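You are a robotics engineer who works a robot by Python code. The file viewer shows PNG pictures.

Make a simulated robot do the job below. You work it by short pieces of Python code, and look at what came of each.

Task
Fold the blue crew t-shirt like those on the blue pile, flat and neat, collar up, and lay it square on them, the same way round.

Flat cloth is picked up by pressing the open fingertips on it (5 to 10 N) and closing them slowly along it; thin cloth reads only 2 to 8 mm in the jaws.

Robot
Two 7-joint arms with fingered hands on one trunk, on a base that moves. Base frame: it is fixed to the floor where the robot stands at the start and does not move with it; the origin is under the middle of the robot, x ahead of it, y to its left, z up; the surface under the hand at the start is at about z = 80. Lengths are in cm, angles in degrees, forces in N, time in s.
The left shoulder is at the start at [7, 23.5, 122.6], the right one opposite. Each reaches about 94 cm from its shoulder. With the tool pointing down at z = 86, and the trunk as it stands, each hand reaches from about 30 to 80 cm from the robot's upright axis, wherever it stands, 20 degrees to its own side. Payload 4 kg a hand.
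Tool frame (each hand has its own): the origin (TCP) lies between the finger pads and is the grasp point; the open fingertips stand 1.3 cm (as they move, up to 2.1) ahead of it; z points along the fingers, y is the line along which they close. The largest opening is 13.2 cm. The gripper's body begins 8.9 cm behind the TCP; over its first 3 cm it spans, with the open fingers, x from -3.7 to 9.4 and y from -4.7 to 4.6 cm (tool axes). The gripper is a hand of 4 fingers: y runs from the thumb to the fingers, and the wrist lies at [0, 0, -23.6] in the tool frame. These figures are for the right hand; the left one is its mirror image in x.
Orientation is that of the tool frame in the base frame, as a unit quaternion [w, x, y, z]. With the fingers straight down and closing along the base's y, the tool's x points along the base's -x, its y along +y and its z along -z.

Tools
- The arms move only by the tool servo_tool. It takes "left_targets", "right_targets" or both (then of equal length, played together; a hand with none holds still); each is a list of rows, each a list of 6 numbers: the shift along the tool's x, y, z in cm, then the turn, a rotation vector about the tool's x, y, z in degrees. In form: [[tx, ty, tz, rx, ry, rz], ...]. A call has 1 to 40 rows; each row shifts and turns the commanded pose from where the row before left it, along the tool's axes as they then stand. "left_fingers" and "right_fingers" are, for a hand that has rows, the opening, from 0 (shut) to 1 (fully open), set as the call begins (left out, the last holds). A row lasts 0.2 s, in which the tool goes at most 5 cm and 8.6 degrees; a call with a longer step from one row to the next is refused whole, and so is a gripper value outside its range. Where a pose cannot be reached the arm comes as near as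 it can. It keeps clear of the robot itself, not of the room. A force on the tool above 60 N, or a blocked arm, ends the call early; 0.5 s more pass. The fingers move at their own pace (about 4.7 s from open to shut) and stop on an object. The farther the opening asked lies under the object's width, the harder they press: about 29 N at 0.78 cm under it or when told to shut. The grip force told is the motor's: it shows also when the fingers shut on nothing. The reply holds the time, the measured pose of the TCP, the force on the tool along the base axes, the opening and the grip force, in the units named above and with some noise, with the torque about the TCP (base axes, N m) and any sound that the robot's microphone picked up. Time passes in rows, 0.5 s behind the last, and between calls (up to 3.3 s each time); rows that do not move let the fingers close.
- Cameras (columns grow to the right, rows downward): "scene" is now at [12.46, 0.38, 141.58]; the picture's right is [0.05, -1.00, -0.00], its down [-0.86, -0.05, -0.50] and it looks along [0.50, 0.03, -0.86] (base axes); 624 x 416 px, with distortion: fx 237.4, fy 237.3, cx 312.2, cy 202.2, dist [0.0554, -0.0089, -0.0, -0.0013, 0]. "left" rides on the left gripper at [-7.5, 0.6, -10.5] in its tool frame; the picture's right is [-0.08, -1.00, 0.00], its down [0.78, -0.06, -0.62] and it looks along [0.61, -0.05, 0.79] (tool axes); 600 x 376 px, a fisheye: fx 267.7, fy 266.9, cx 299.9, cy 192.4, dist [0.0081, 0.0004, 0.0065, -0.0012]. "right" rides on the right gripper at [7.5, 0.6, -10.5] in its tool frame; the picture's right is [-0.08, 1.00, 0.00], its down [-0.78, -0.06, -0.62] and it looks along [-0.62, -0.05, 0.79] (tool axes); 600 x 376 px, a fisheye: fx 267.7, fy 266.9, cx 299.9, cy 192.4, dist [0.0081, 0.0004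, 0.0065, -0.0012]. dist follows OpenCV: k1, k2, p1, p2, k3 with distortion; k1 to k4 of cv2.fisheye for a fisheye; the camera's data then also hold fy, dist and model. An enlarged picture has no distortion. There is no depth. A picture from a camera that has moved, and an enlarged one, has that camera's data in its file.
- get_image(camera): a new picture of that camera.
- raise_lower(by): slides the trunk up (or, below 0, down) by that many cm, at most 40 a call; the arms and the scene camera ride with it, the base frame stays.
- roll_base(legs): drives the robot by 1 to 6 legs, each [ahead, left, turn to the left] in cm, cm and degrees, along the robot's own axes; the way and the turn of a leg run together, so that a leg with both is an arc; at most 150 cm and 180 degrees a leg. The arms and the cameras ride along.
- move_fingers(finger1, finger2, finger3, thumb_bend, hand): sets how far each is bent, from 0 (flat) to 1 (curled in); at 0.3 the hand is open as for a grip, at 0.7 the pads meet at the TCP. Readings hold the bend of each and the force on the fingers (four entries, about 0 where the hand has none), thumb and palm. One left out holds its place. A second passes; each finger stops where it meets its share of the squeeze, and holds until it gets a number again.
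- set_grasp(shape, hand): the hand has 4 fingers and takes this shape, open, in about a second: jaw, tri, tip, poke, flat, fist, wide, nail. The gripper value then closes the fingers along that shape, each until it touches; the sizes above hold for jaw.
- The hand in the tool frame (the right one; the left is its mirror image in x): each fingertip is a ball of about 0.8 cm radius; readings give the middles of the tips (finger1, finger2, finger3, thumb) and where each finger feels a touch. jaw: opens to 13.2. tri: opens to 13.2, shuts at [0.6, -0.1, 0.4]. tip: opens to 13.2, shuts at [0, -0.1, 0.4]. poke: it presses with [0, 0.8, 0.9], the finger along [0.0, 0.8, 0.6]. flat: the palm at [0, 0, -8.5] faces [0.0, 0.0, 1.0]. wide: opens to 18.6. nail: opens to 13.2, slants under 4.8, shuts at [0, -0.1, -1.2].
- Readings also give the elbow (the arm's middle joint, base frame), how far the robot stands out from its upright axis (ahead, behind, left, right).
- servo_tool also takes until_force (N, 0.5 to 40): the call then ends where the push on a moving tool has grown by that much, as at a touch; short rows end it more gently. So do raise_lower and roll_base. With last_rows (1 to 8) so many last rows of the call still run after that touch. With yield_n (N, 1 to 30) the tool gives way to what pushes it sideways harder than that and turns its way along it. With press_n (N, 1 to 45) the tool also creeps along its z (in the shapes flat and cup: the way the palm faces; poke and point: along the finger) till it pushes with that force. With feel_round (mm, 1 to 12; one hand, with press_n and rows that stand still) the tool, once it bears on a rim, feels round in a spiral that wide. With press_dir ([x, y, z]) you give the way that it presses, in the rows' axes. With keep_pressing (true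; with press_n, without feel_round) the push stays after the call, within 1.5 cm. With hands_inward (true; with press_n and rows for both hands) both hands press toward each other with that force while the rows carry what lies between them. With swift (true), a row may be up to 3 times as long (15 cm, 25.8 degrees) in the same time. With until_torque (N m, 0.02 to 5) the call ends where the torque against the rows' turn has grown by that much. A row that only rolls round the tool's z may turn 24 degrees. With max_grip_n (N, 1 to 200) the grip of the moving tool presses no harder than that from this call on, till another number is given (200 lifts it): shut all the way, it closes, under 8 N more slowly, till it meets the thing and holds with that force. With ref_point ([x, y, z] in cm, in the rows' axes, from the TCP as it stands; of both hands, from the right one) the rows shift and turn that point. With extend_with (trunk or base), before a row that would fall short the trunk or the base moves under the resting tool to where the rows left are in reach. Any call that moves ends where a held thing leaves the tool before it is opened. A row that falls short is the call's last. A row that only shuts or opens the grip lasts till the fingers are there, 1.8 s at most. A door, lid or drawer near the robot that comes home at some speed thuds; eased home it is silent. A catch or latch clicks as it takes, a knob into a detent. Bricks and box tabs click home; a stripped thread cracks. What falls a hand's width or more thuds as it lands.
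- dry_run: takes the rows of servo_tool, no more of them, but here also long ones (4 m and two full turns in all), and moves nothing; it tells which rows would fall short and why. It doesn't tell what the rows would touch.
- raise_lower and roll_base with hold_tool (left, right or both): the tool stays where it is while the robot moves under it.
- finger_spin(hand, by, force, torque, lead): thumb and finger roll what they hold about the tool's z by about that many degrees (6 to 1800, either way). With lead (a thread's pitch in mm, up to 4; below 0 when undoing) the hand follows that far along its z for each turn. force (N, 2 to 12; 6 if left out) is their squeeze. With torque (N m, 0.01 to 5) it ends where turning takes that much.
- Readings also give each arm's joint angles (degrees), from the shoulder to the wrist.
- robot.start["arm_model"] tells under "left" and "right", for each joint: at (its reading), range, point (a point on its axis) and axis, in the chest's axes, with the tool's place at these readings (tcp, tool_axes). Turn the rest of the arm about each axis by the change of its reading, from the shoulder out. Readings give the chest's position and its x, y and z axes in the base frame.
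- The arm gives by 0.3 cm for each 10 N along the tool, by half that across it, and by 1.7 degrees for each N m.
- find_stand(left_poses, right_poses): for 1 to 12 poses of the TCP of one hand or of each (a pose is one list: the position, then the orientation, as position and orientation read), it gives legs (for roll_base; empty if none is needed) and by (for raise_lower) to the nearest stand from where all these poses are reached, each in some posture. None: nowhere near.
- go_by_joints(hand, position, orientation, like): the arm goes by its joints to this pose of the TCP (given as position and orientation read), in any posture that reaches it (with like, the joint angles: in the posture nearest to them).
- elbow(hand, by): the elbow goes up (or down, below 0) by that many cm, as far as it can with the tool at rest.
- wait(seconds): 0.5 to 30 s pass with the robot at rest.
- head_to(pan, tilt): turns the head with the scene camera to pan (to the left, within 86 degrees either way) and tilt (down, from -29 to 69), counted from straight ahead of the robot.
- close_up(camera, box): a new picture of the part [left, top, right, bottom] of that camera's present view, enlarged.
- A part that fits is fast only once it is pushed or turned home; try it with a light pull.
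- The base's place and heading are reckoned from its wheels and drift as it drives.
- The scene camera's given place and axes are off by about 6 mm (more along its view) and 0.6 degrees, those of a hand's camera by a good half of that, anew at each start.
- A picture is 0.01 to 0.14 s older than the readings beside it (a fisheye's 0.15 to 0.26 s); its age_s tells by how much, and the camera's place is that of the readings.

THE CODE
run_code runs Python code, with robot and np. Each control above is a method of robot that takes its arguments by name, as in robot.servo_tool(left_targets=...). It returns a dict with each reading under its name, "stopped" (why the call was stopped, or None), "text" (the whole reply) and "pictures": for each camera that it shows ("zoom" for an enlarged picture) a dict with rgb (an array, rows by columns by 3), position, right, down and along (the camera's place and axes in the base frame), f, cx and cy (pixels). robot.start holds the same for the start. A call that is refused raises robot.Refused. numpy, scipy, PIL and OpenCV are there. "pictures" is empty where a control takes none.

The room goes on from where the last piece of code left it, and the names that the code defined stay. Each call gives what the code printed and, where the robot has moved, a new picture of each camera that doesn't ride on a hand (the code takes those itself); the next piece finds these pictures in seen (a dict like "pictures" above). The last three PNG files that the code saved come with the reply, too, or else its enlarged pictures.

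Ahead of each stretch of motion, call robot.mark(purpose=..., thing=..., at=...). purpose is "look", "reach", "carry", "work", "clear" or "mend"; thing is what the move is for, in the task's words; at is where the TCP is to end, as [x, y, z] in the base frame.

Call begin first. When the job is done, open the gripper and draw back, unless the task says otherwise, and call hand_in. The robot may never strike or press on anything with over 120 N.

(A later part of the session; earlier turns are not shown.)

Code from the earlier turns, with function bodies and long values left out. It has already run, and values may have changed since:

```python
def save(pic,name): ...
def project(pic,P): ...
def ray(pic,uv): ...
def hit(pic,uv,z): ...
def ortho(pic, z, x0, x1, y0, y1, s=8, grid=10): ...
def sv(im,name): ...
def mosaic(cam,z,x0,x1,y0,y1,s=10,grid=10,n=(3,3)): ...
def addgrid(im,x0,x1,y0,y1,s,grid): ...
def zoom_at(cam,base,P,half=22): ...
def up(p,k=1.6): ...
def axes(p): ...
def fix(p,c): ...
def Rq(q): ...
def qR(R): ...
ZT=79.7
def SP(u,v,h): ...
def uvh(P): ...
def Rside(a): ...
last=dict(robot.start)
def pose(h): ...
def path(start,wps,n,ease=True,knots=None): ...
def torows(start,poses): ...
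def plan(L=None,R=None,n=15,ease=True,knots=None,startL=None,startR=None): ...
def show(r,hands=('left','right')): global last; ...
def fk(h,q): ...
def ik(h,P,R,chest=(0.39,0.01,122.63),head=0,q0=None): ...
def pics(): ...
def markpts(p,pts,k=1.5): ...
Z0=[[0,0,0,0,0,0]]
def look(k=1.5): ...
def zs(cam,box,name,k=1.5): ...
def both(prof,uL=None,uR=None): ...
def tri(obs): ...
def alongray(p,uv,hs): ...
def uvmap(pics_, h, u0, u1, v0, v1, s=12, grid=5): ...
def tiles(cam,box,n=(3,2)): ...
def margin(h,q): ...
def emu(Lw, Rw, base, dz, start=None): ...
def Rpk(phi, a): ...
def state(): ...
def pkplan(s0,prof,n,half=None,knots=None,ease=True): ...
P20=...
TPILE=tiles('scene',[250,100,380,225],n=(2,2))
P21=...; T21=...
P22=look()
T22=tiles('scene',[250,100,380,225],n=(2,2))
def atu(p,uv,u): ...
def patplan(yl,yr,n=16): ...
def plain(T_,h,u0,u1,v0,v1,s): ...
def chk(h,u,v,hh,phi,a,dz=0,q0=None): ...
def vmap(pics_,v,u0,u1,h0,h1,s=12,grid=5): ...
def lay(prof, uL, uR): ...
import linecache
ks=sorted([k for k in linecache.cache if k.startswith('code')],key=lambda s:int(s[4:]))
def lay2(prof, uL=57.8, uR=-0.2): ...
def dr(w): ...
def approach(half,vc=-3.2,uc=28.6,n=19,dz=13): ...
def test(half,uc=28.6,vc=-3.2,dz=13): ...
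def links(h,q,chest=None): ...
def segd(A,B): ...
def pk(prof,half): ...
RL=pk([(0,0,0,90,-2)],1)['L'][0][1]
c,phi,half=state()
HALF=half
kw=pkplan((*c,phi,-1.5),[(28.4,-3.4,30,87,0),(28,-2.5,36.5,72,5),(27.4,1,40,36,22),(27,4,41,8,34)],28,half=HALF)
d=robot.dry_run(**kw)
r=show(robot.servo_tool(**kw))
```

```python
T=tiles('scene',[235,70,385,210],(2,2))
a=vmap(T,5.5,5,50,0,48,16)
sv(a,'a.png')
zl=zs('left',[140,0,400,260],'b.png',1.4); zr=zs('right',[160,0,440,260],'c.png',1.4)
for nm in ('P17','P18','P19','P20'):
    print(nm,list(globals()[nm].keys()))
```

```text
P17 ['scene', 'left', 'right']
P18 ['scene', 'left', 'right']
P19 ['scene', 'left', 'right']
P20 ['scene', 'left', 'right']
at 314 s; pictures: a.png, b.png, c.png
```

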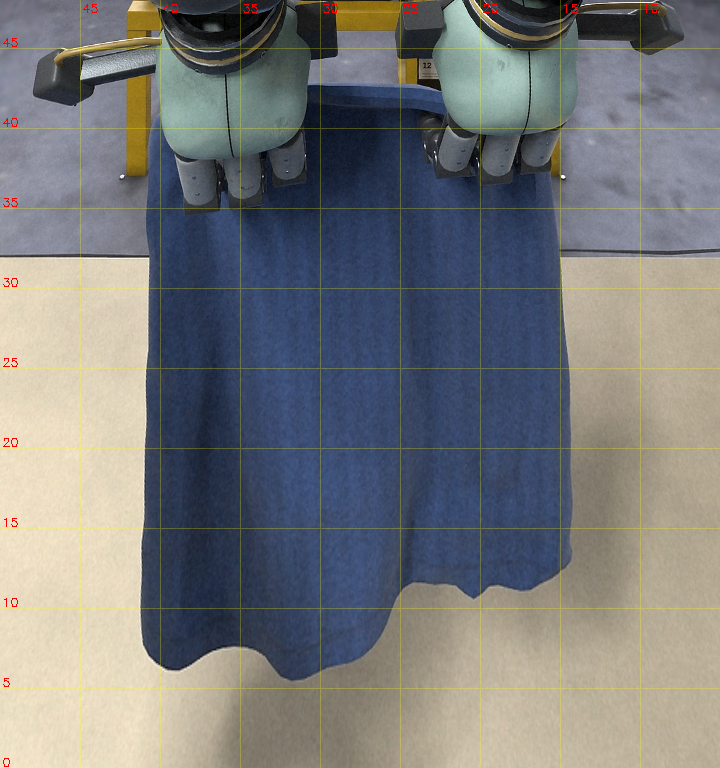

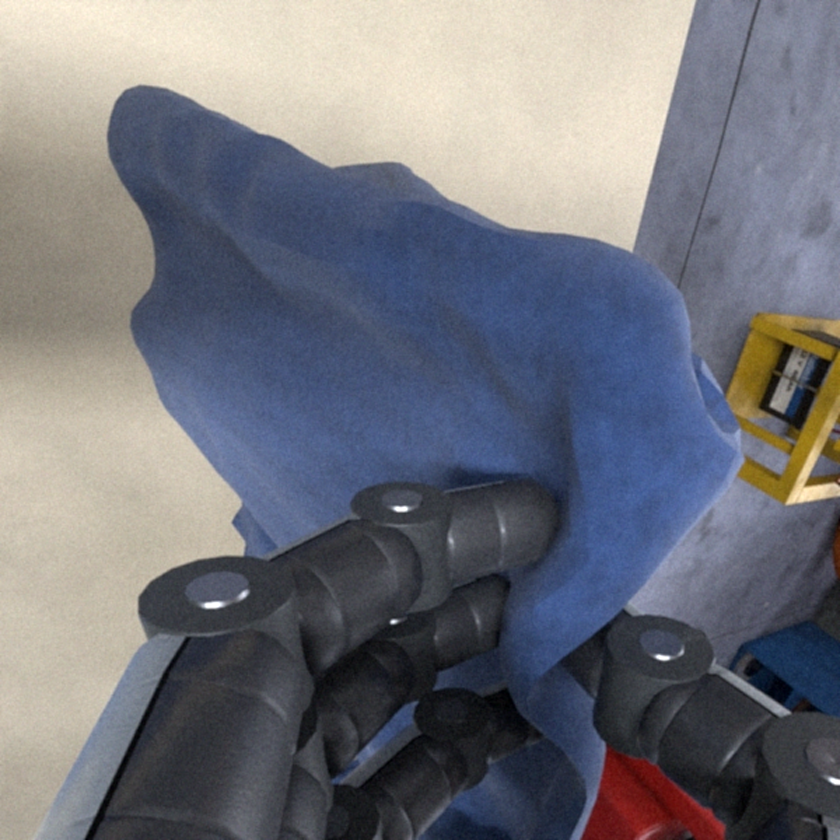

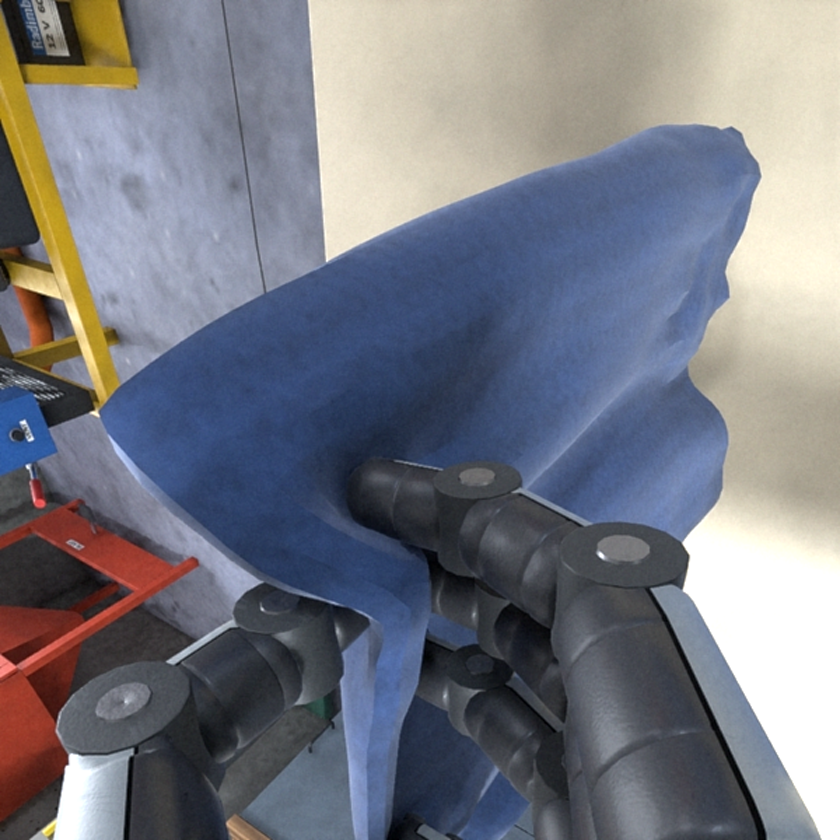

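```python
r=show(robot.roll_base(legs=[[3,-49.2,-8]])); print(r['robot x, y, heading'],r['chest position']); print(state())
P=look()
TP2=tiles('scene',[240,60,400,240],(2,2))
sv(np.hstack([uvmap(TPILE,4.6,-55,-12,-6,44,s=13),uvmap(TP2,4.6,-55,-12,-6,44,s=13)]),'b.png')
TL=tiles('left',[150,0,420,200],(2,2)); TR=tiles('right',[180,0,450,200],(2,2))
sv(np.hstack([uvmap(TL,4.6,-55,-12,-8,44,s=13),uvmap(TR,4.6,-55,-12,-8,44,s=13)]),'c.png')
```

```text
t 316.6 stopped None
left pos [63.29, -53.64, 120.89] uvh [-21.7   3.4  41.2] F [-0.9, -3.1, -1.3] w 0.59 grip 29.1 ff [0.0, 0.1, 0.0, 0.0, 0.0, 0.1] q [135.6, 16.5, -124.0, 113.0, -56.9, -1.7, 8.7]
right pos [62.21, -67.26, 120.8] uvh [-35.4   3.6  41.1] F [0.9, 3.1, -0.7] w 0.27 grip 28.6 ff [0.0, 0.1, 0.1, 0.0, 0.1, 0.0] q [118.3, 25.8, -104.0, 107.6, -71.4, -8.9, -15.6]
[3.07, -47.48, -13.0] [3.7, -47.08, 135.61]
(array([-28.55010714,   3.50198264,  41.145     ]), np.float64(0.6662088540154498), np.float64(6.83152435405159))
at 319 s; pictures: scene, a.png, b.png, c.png
```

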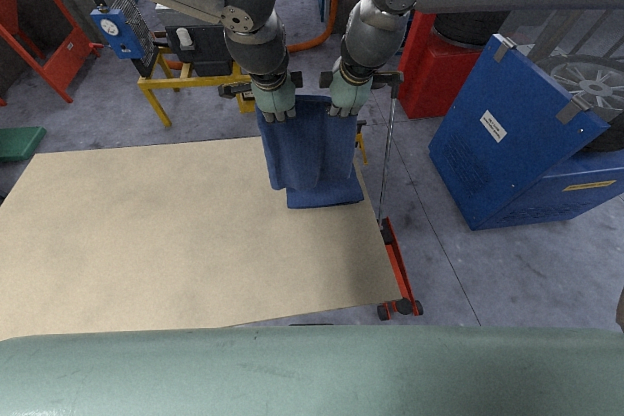

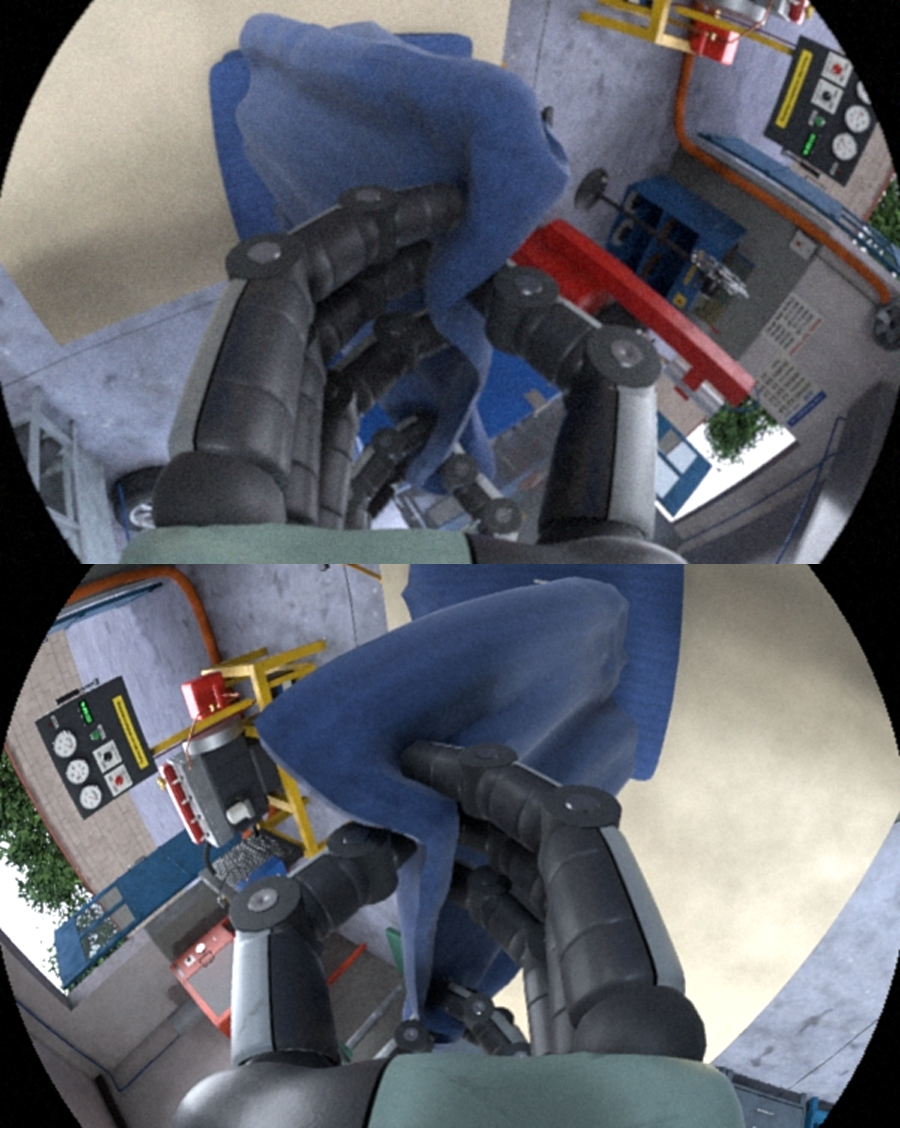

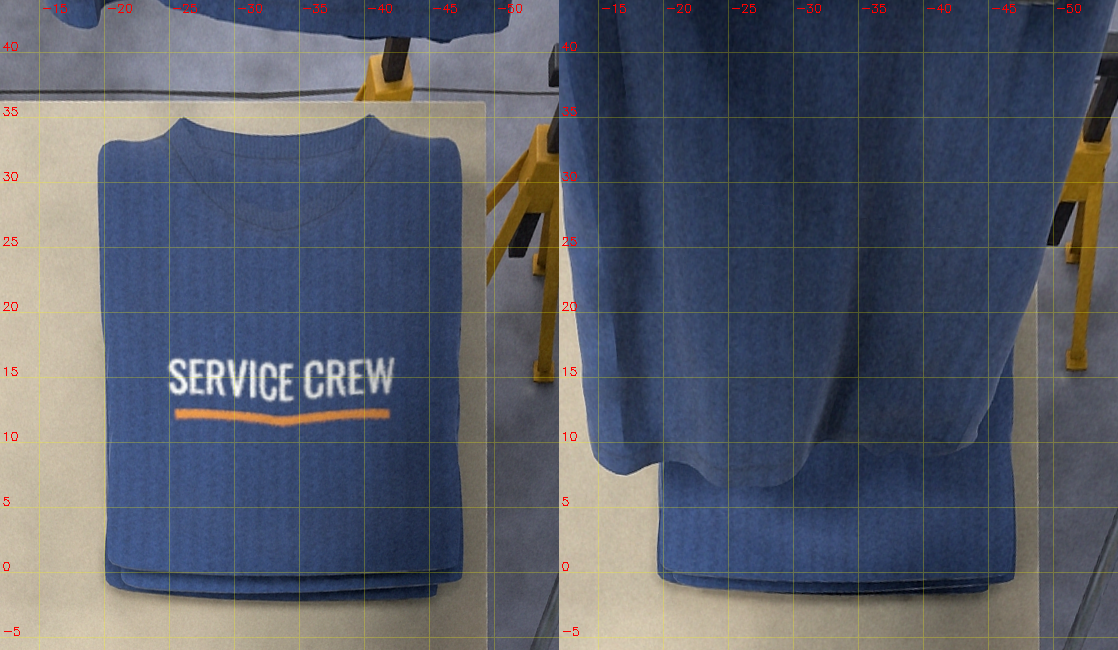

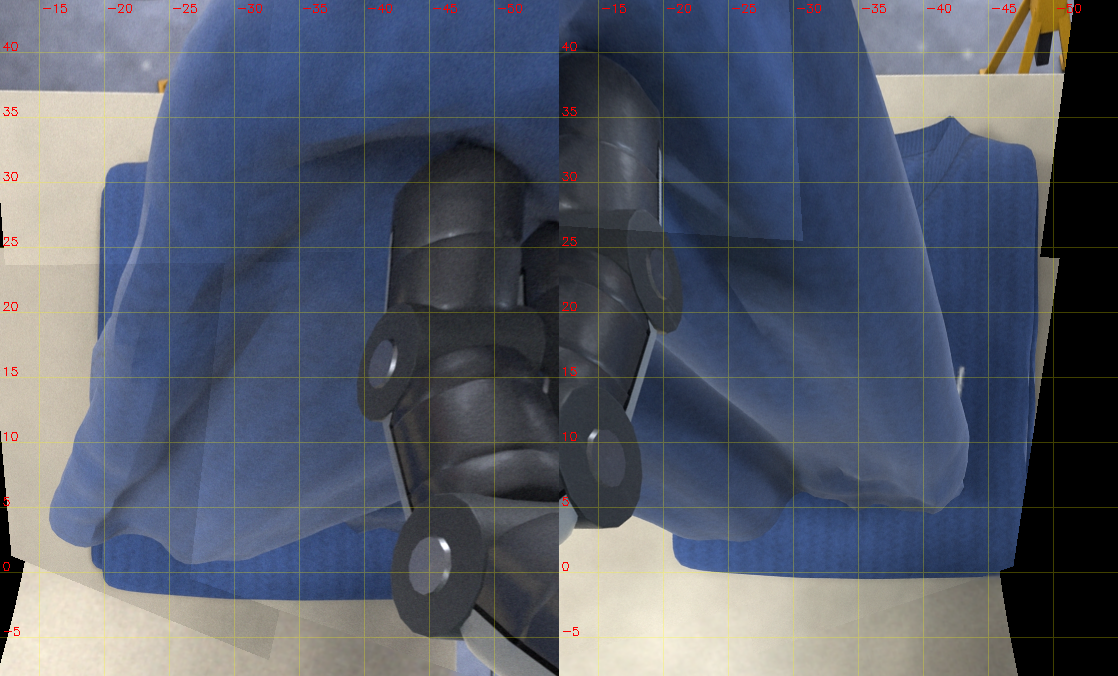

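```python
sv(np.hstack([uvmap(T21,6.5,-55,-12,-8,44,s=13),uvmap(T22,7,-55,-12,-8,44,s=13)]),'a.png')
sv(np.vstack([np.hstack([up(P20['left'],1),up(P20['right'],1)]),np.hstack([up(P21['left'],1),up(P21['right'],1)]),np.hstack([up(P22['left'],1),up(P22['right'],1)])]),'b.png')
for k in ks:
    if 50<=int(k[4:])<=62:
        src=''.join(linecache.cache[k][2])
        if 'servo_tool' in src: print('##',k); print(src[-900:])
```

```text
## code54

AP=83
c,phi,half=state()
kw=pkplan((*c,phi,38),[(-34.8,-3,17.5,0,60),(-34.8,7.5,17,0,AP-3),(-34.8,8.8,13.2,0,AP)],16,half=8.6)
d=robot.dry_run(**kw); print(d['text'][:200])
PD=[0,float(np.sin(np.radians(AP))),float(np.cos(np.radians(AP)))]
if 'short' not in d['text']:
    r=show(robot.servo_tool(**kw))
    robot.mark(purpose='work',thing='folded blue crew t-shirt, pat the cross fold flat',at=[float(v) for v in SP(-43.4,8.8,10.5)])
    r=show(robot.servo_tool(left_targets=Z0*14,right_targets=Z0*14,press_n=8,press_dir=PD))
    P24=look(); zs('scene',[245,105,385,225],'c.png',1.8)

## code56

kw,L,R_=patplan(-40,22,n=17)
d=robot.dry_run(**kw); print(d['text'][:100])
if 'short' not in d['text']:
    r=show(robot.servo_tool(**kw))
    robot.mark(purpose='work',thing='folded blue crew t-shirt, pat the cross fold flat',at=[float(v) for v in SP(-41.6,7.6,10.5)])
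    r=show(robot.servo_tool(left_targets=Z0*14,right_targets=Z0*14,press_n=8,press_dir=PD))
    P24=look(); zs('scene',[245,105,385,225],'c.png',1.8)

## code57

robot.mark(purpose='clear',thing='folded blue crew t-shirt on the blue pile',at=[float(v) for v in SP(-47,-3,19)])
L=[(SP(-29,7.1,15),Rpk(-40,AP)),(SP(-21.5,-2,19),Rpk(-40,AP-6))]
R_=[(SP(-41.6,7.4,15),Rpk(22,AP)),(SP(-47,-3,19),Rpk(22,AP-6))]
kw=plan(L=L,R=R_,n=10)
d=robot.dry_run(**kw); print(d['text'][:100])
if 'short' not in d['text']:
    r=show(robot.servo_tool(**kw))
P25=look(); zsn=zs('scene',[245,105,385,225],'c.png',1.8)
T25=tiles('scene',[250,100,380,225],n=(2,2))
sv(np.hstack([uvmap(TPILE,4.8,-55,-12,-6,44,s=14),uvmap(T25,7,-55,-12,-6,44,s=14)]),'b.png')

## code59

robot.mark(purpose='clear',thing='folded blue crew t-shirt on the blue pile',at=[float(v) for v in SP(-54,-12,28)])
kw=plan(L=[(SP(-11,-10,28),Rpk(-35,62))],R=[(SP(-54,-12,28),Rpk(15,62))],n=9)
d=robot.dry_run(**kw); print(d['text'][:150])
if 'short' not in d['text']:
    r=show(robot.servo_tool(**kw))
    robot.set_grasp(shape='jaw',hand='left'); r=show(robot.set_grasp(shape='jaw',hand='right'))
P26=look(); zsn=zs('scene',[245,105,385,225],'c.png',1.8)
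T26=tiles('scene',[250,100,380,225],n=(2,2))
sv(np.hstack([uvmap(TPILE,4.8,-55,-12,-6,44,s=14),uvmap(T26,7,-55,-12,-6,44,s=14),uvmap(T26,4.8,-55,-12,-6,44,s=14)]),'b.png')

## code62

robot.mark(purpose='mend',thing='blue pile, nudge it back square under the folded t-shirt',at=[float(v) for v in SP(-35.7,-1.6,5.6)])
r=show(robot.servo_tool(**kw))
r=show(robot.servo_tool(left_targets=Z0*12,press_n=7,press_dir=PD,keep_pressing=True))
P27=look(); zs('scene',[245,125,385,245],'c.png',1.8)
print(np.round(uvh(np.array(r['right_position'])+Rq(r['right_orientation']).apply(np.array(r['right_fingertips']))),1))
at 319 s; pictures: a.png, b.png
```

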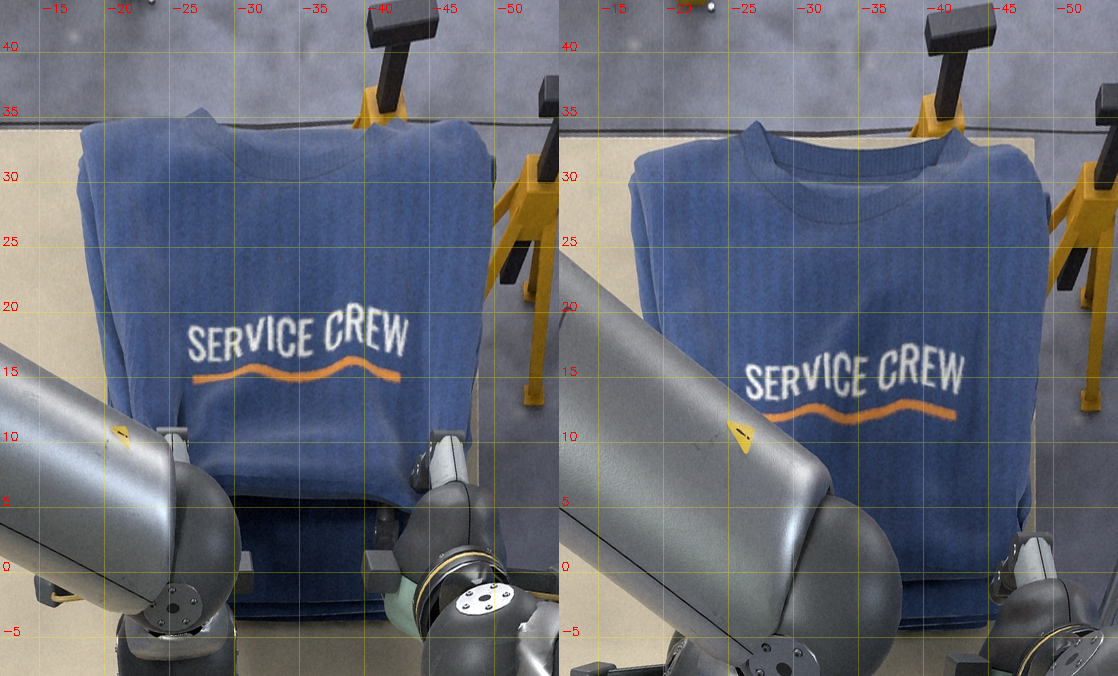

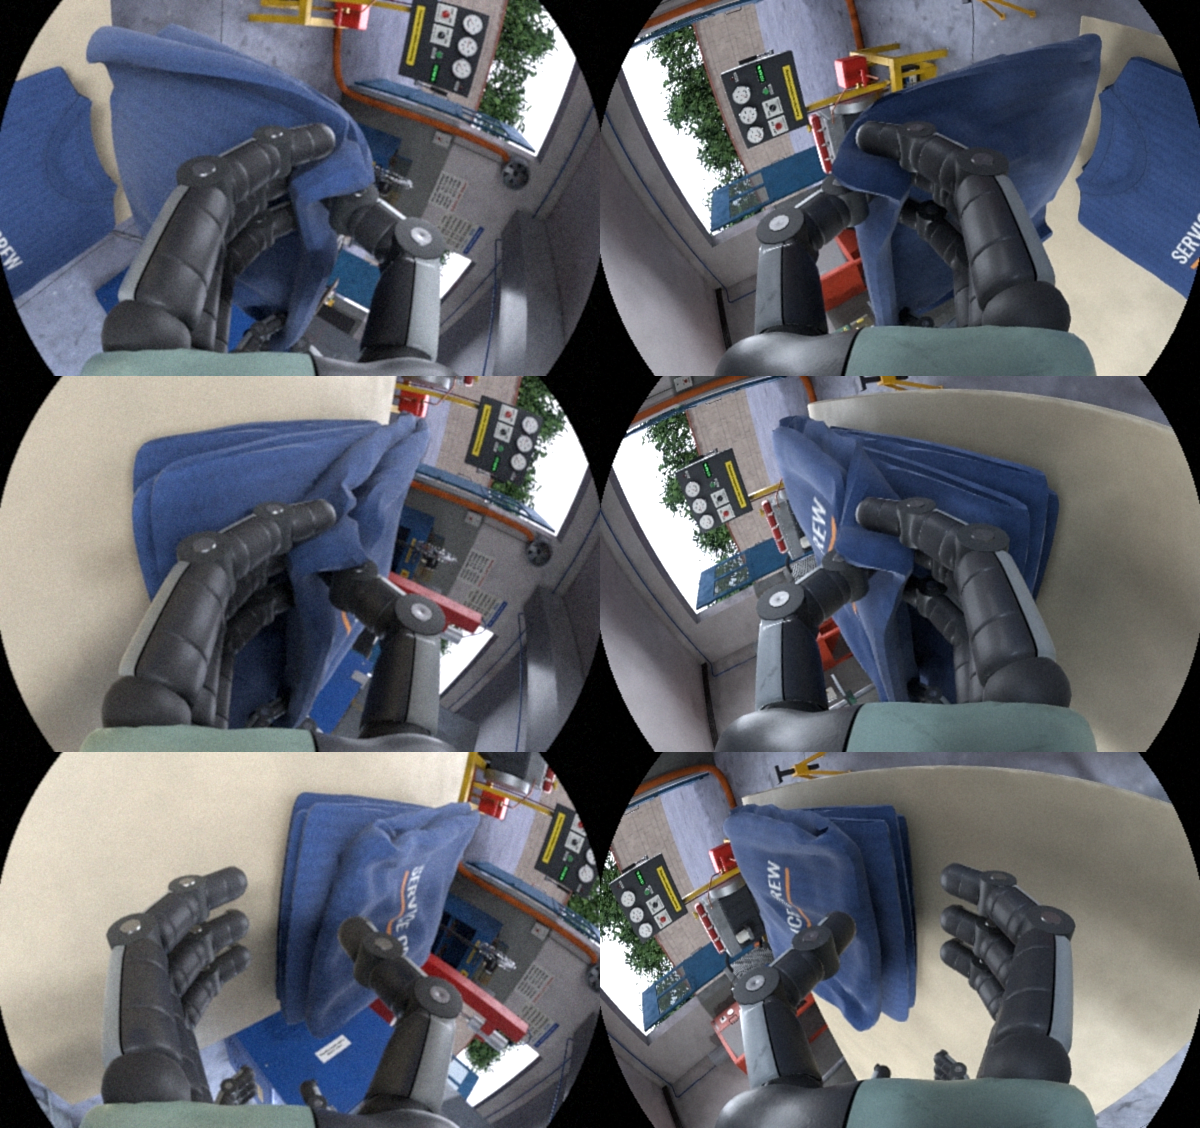

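```python
UC=-34.2
c,phi,half=state(); HALF=half-0.03
robot.mark(purpose='carry',thing='folded blue crew t-shirt onto the blue pile',at=list(np.round(SP(UC-HALF,2.2,8.7),1)))
kw1=pkplan((*c,phi,34),[(-32.8,19,40.8,0,46),(UC,31.8,39.3,0,54)],20,half=HALF)
d=robot.dry_run(**kw1); print(d['text'].split('\n')[0][:200])
w=pk([(UC,31.8,39.3,0,54),(UC,27.5,35.8,0,53),(UC,19,27.3,0,52),(UC,10,18,0,49),(UC,4.5,11.8,0,47),(UC,2.2,8.7,0,45),(UC,0,9.4,0,42),(UC,-4,10,0,40),(UC,-9,14,0,38)],HALF)
e=dr(w); print(e)
if d['text'].startswith('every row') and e[0].startswith('every'):
    r=show(robot.servo_tool(**kw1)); print(state())
    P40=look(); zc=zs('scene',[250,40,400,220],'c.png',1.5)
```

```text
every row is in reach
['every row is in reach']
t 323.4 stopped None
left pos [90.96, -62.34, 118.9] uvh [-27.9  31.8  39.2] F [-1.5, -2.3, -1.2] w 0.57 grip 29.9 ff [0.1, 0.1, 0.1, 0.0, 0.1, 0.0] q [105.8, -0.1, -123.5, 49.0, -42.6, -11.2, -29.4]
right pos [89.82, -75.57, 118.93] uvh [-41.2  31.8  39.2] F [0.5, 2.7, -0.7] w 0.27 grip 29.3 ff [0.0, 0.0, 0.0, 0.1, 0.1, 0.1] q [101.7, 10.0, -113.6, 49.9, -36.6, -9.7, -52.7]
(array([-34.51501943,  31.79905751,  39.215     ]), np.float64(0.2751135768575168), np.float64(6.639529350789851))
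at 324 s; pictures: scene, a.png, c.png
```

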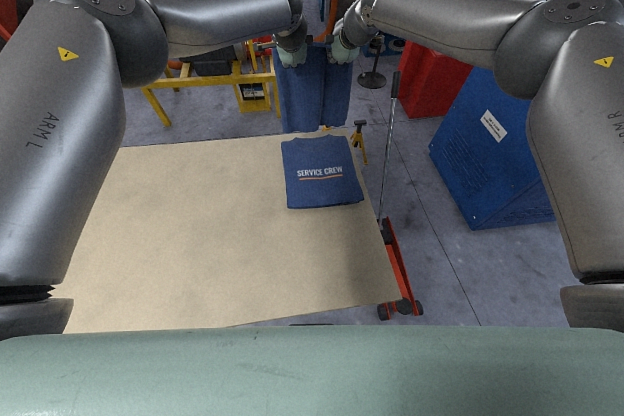

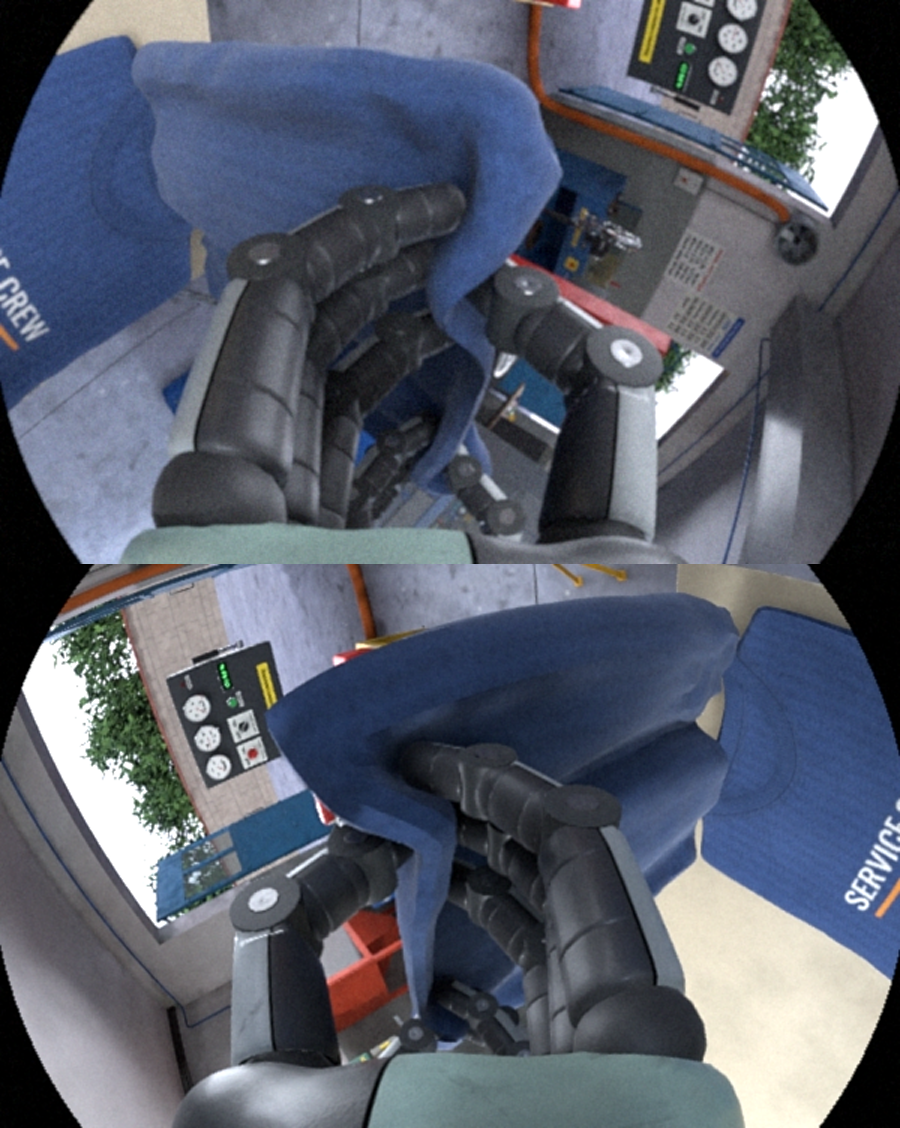

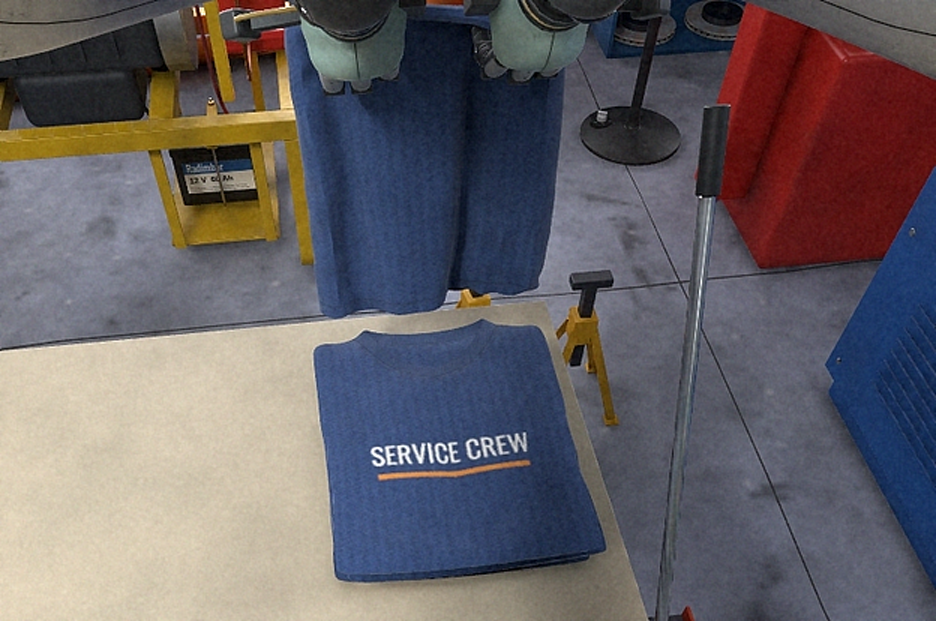

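```python
TP3=tiles('scene',[255,100,380,225],(2,2))
sv(np.hstack([uvmap(TPILE,4.6,-55,-12,-6,44,s=13),uvmap(TP3,4.6,-55,-12,-6,44,s=13)]),'a.png')
zl=zs('left',[40,0,220,230],'b.png',1.4); zr=zs('right',[390,0,560,230],'c.png',1.4)
zc=robot.close_up(camera='scene',box=[270,90,365,160])['pictures']['zoom']
```

```text
at 325 s; pictures: a.png, b.png, c.png
```

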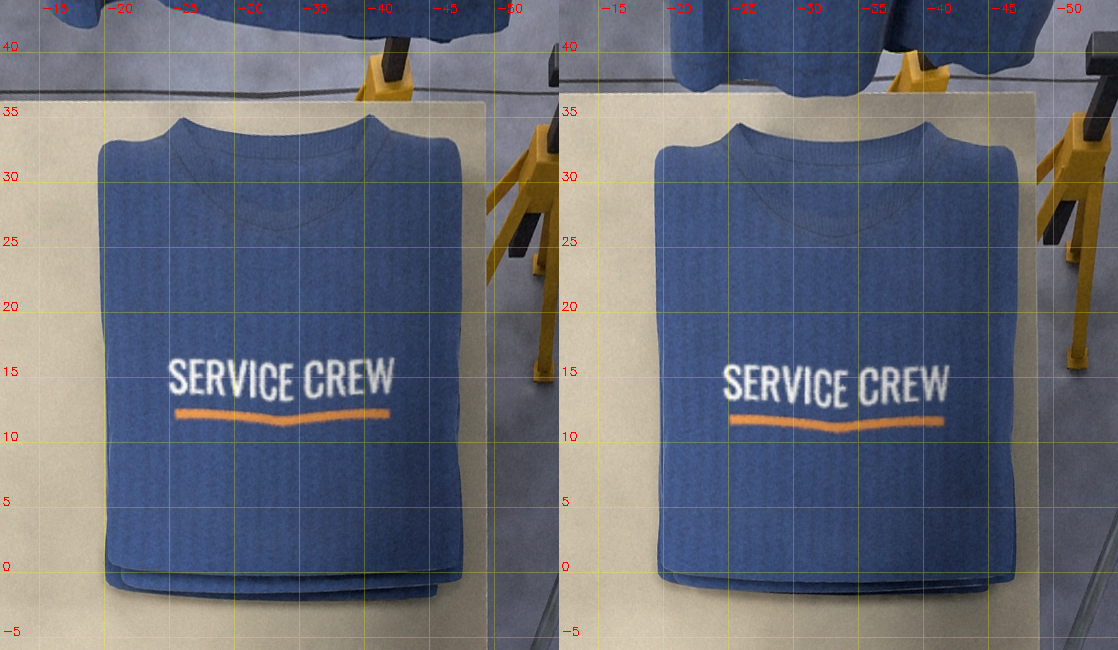

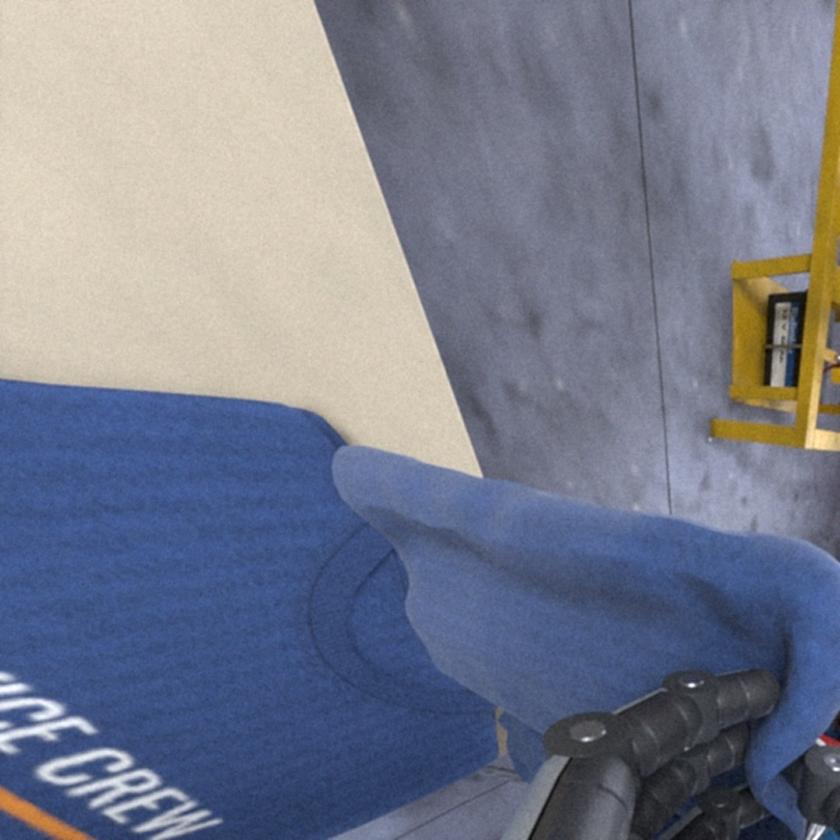

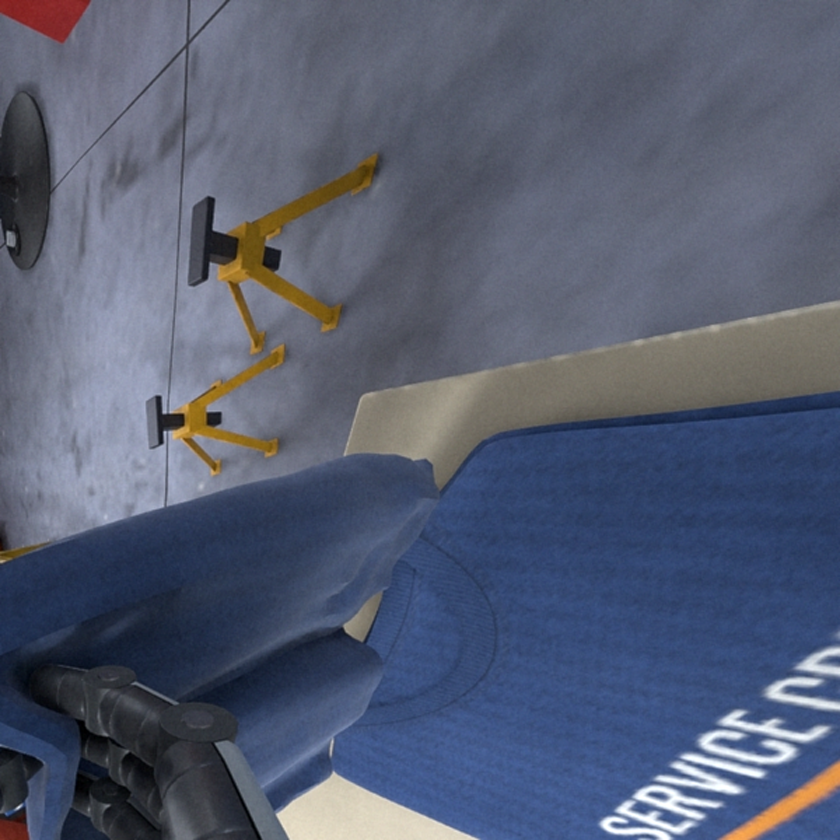

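```python
sv(up(zc,1.6),'a.png')
T=tiles('scene',[260,20,375,150],(2,2)); sv(vmap(T,35,-55,-12,0,45,16),'b.png')
```

```text
at 325 s; pictures: a.png, b.png
```

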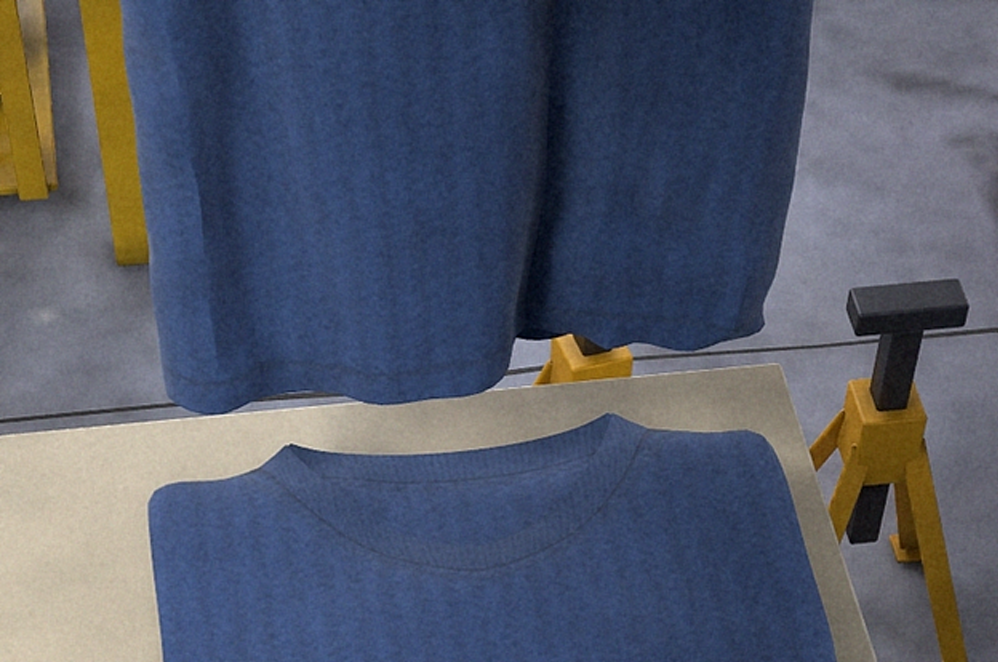

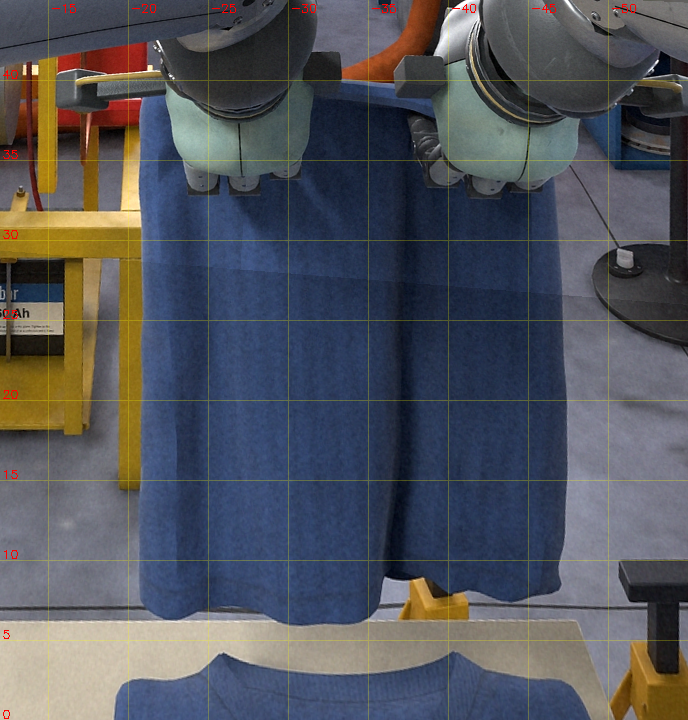

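```python
for nm,obs in [('L corner',[(zl,np.array([334,465])/1.4),(zc,np.array([205,412])/1.6)]),('mid bulge',[(zl,np.array([410,615])/1.4),(zc,np.array([385,403])/1.6)]),('mid bulge R',[(zr,np.array([382,675])/1.4),(zc,np.array([450,398])/1.6)]),('valley',[(zr,np.array([343,628])/1.4),(zc,np.array([520,338])/1.6)]),('R corner',[(zr,np.array([430,462])/1.4),(zc,np.array([762,325])/1.6)]),('R bump',[(zr,np.array([440,495])/1.4),(zc,np.array([690,349])/1.6)])]:
    X,e=tri(obs); print(nm,uvh(X).round(1),e)
print('pile collar pt by right',uvh(hit(zr,np.array([[488,437]])/1.4,ZT+4.2)[0]).round(1),'left shoulder',uvh(hit(zl,np.array([[310,411]])/1.4,ZT+4.2)[0]).round(1))
TL=tiles('left',[0,0,220,330],(2,2)); TR=tiles('right',[380,0,600,330],(2,2))
sv(np.hstack([uvmap(TL,4.6,-55,-12,-8,44,s=13),uvmap(TR,4.6,-55,-12,-8,44,s=13)]),'c.png')
```

```text
L corner [-22.4  29.8  10.9] [0.11, 0.11]
mid bulge [-29.9  29.2  11.3] [0.32, 0.32]
mid bulge R [-33.3  31.4   8.4] [0.82, 0.82]
valley [-36.7  35.4   8.2] [0.47, 0.47]
R corner [-47.3  33.7   9.2] [0.71, 0.71]
R bump [-44.8  33.    8.4] [1.5, 1.5]
pile collar pt by right [-48.9  32.3   4.2] left shoulder [-20.6  31.5   4.2]
at 325 s; pictures: c.png
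```

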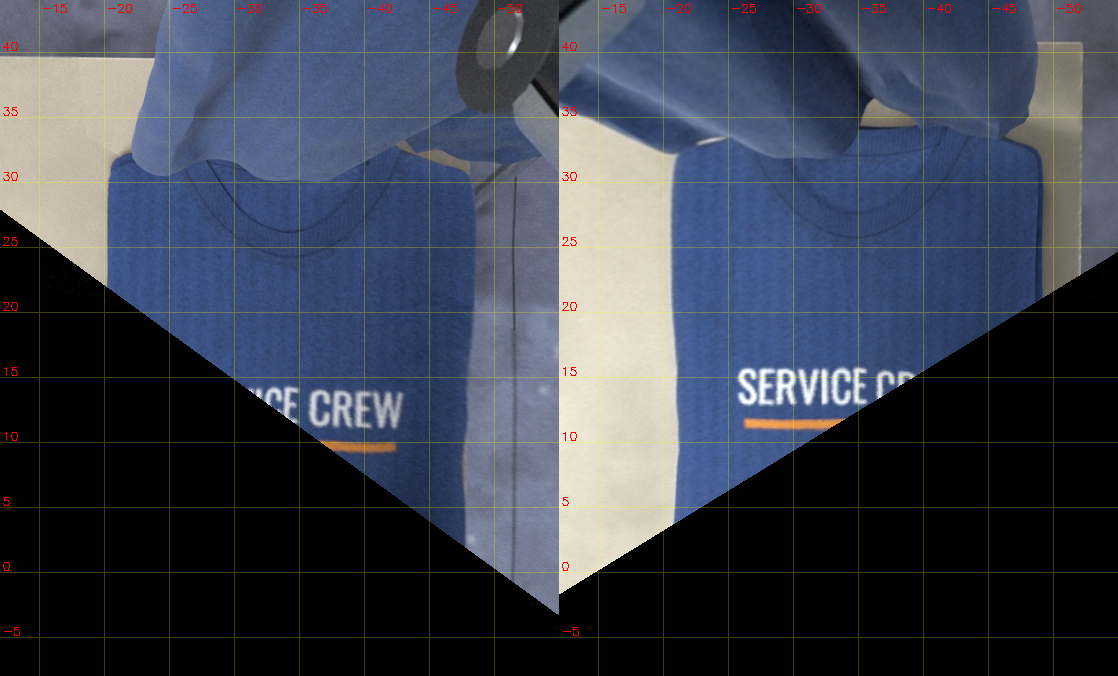

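```python
UC=-34.3
c,phi,half=state(); HALF=half
kw=pkplan((*c,phi,54),[(UC,29.6,38.0,0,53),(UC,25.5,34.2,0,52),(UC,19,27.7,0,51),(UC,13,21.5,0,49)],18,half=HALF)
d=robot.dry_run(**kw); print(d['text'].split('\n')[0][:200]); assert d['text'].startswith('every row')
r=show(robot.servo_tool(**kw)); print(state())
P41=look(); zc=zs('scene',[250,70,390,220],'c.png',1.6)
TL=tiles('left',[60,0,330,300],(2,2)); TR=tiles('right',[300,0,560,300],(2,2))
sv(np.hstack([uvmap(TL,5.5,-55,-12,-8,44,s=13),uvmap(TR,5.5,-55,-12,-8,44,s=13)]),'b.png')
```

```text
every row is in reach
t 328.9 stopped None
left pos [72.33, -60.44, 101.19] uvh [-27.7  13.   21.5] F [-1.3, -2.2, -0.6] w 0.57 grip 29.3 ff [0.0, 0.0, 0.1, 0.0, 0.0, 0.1] q [98.1, 7.6, -123.9, 88.7, -49.2, -40.6, -5.7]
right pos [70.95, -73.73, 101.17] uvh [-41.   12.9  21.5] F [0.5, 2.3, -0.7] w 0.27 grip 29.2 ff [0.1, 0.1, 0.0, 0.0, 0.2, 0.0] q [95.1, 28.9, -120.8, 95.7, -30.3, -38.8, -42.6]
(array([-34.35207648,  12.95674211,  21.48      ]), np.float64(-0.7282034074483084), np.float64(6.680735363715586))
at 329 s; pictures: scene, a.png, c.png, b.png
```

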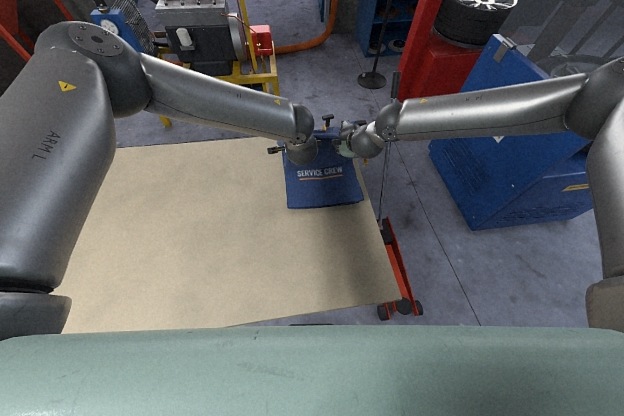

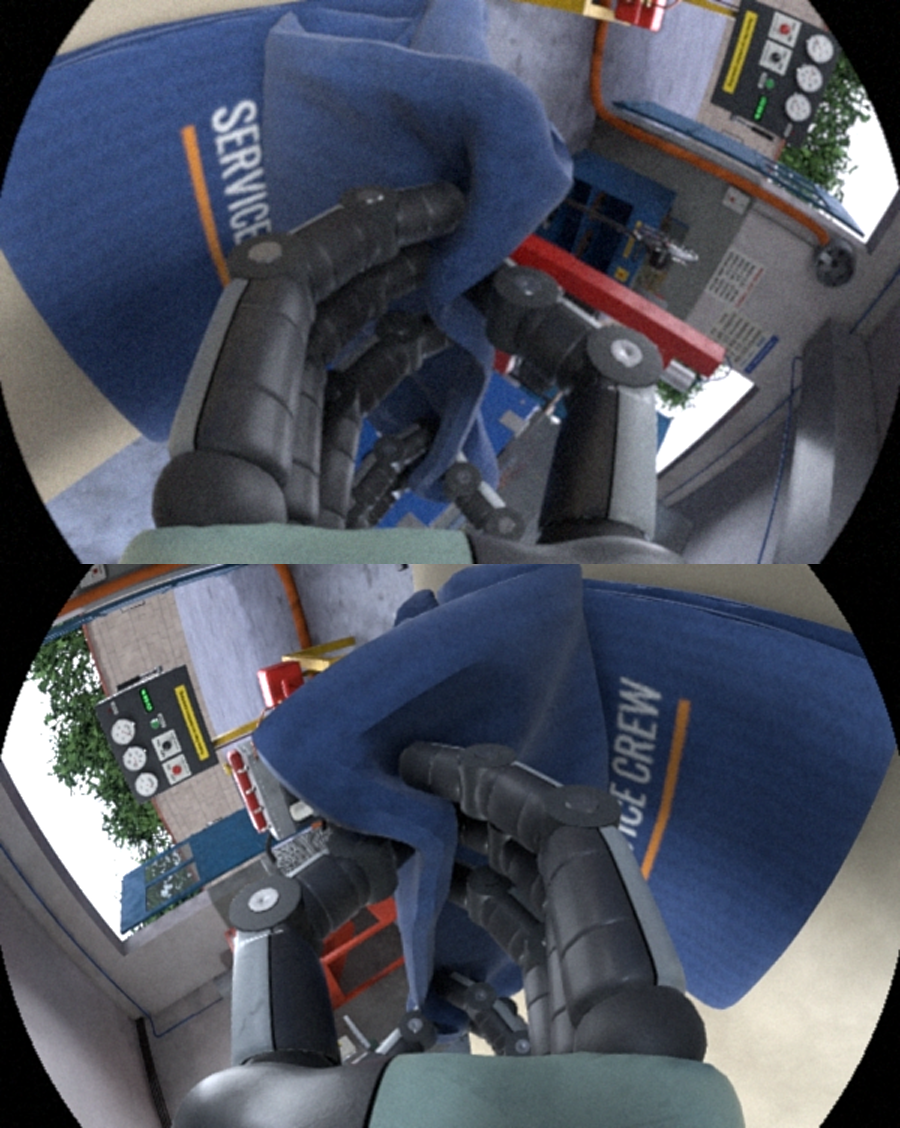

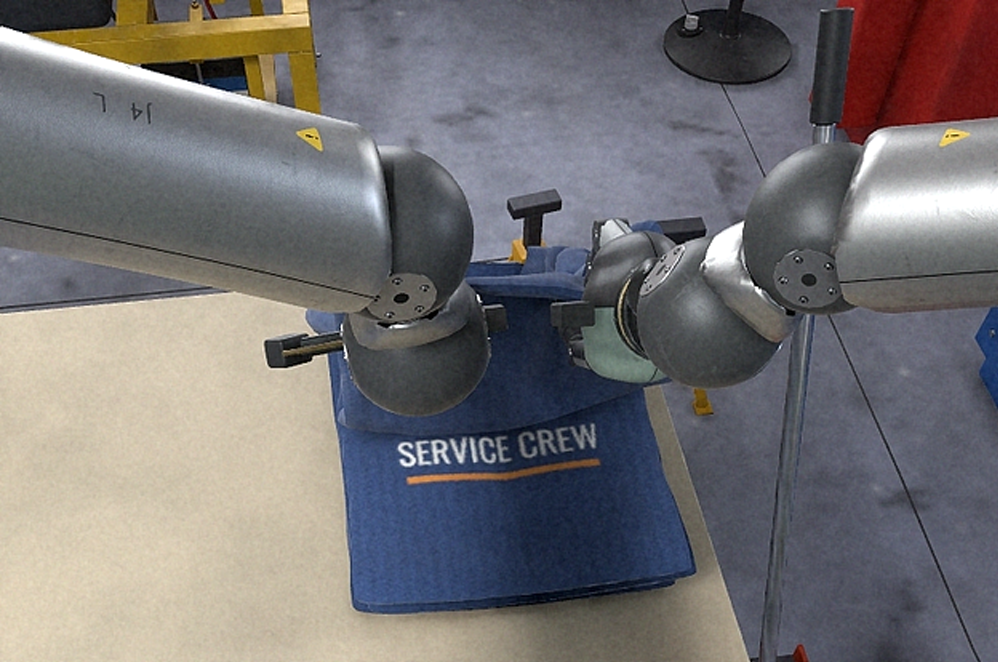

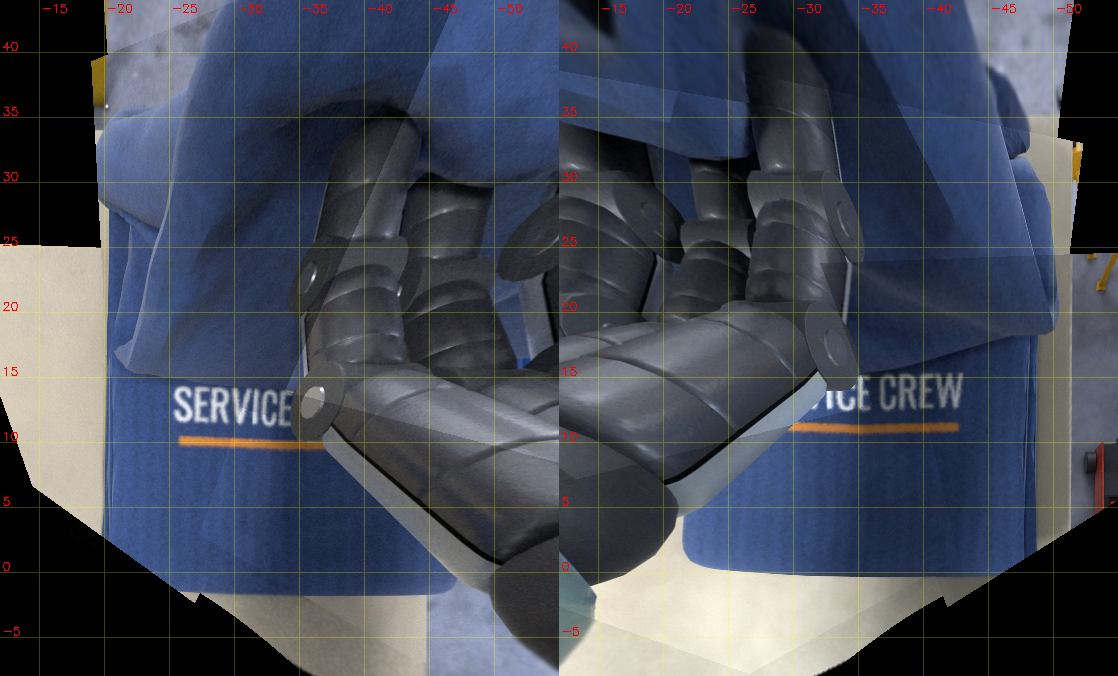

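```python
zc=zs('scene',[290,105,365,160],'a.png',1.7)
zl=zs('left',[150,0,380,120],'b.png',1.4); zr=zs('right',[220,0,420,110],'c.png',1.4)
```

```text
at 329 s; pictures: a.png, b.png, c.png
```

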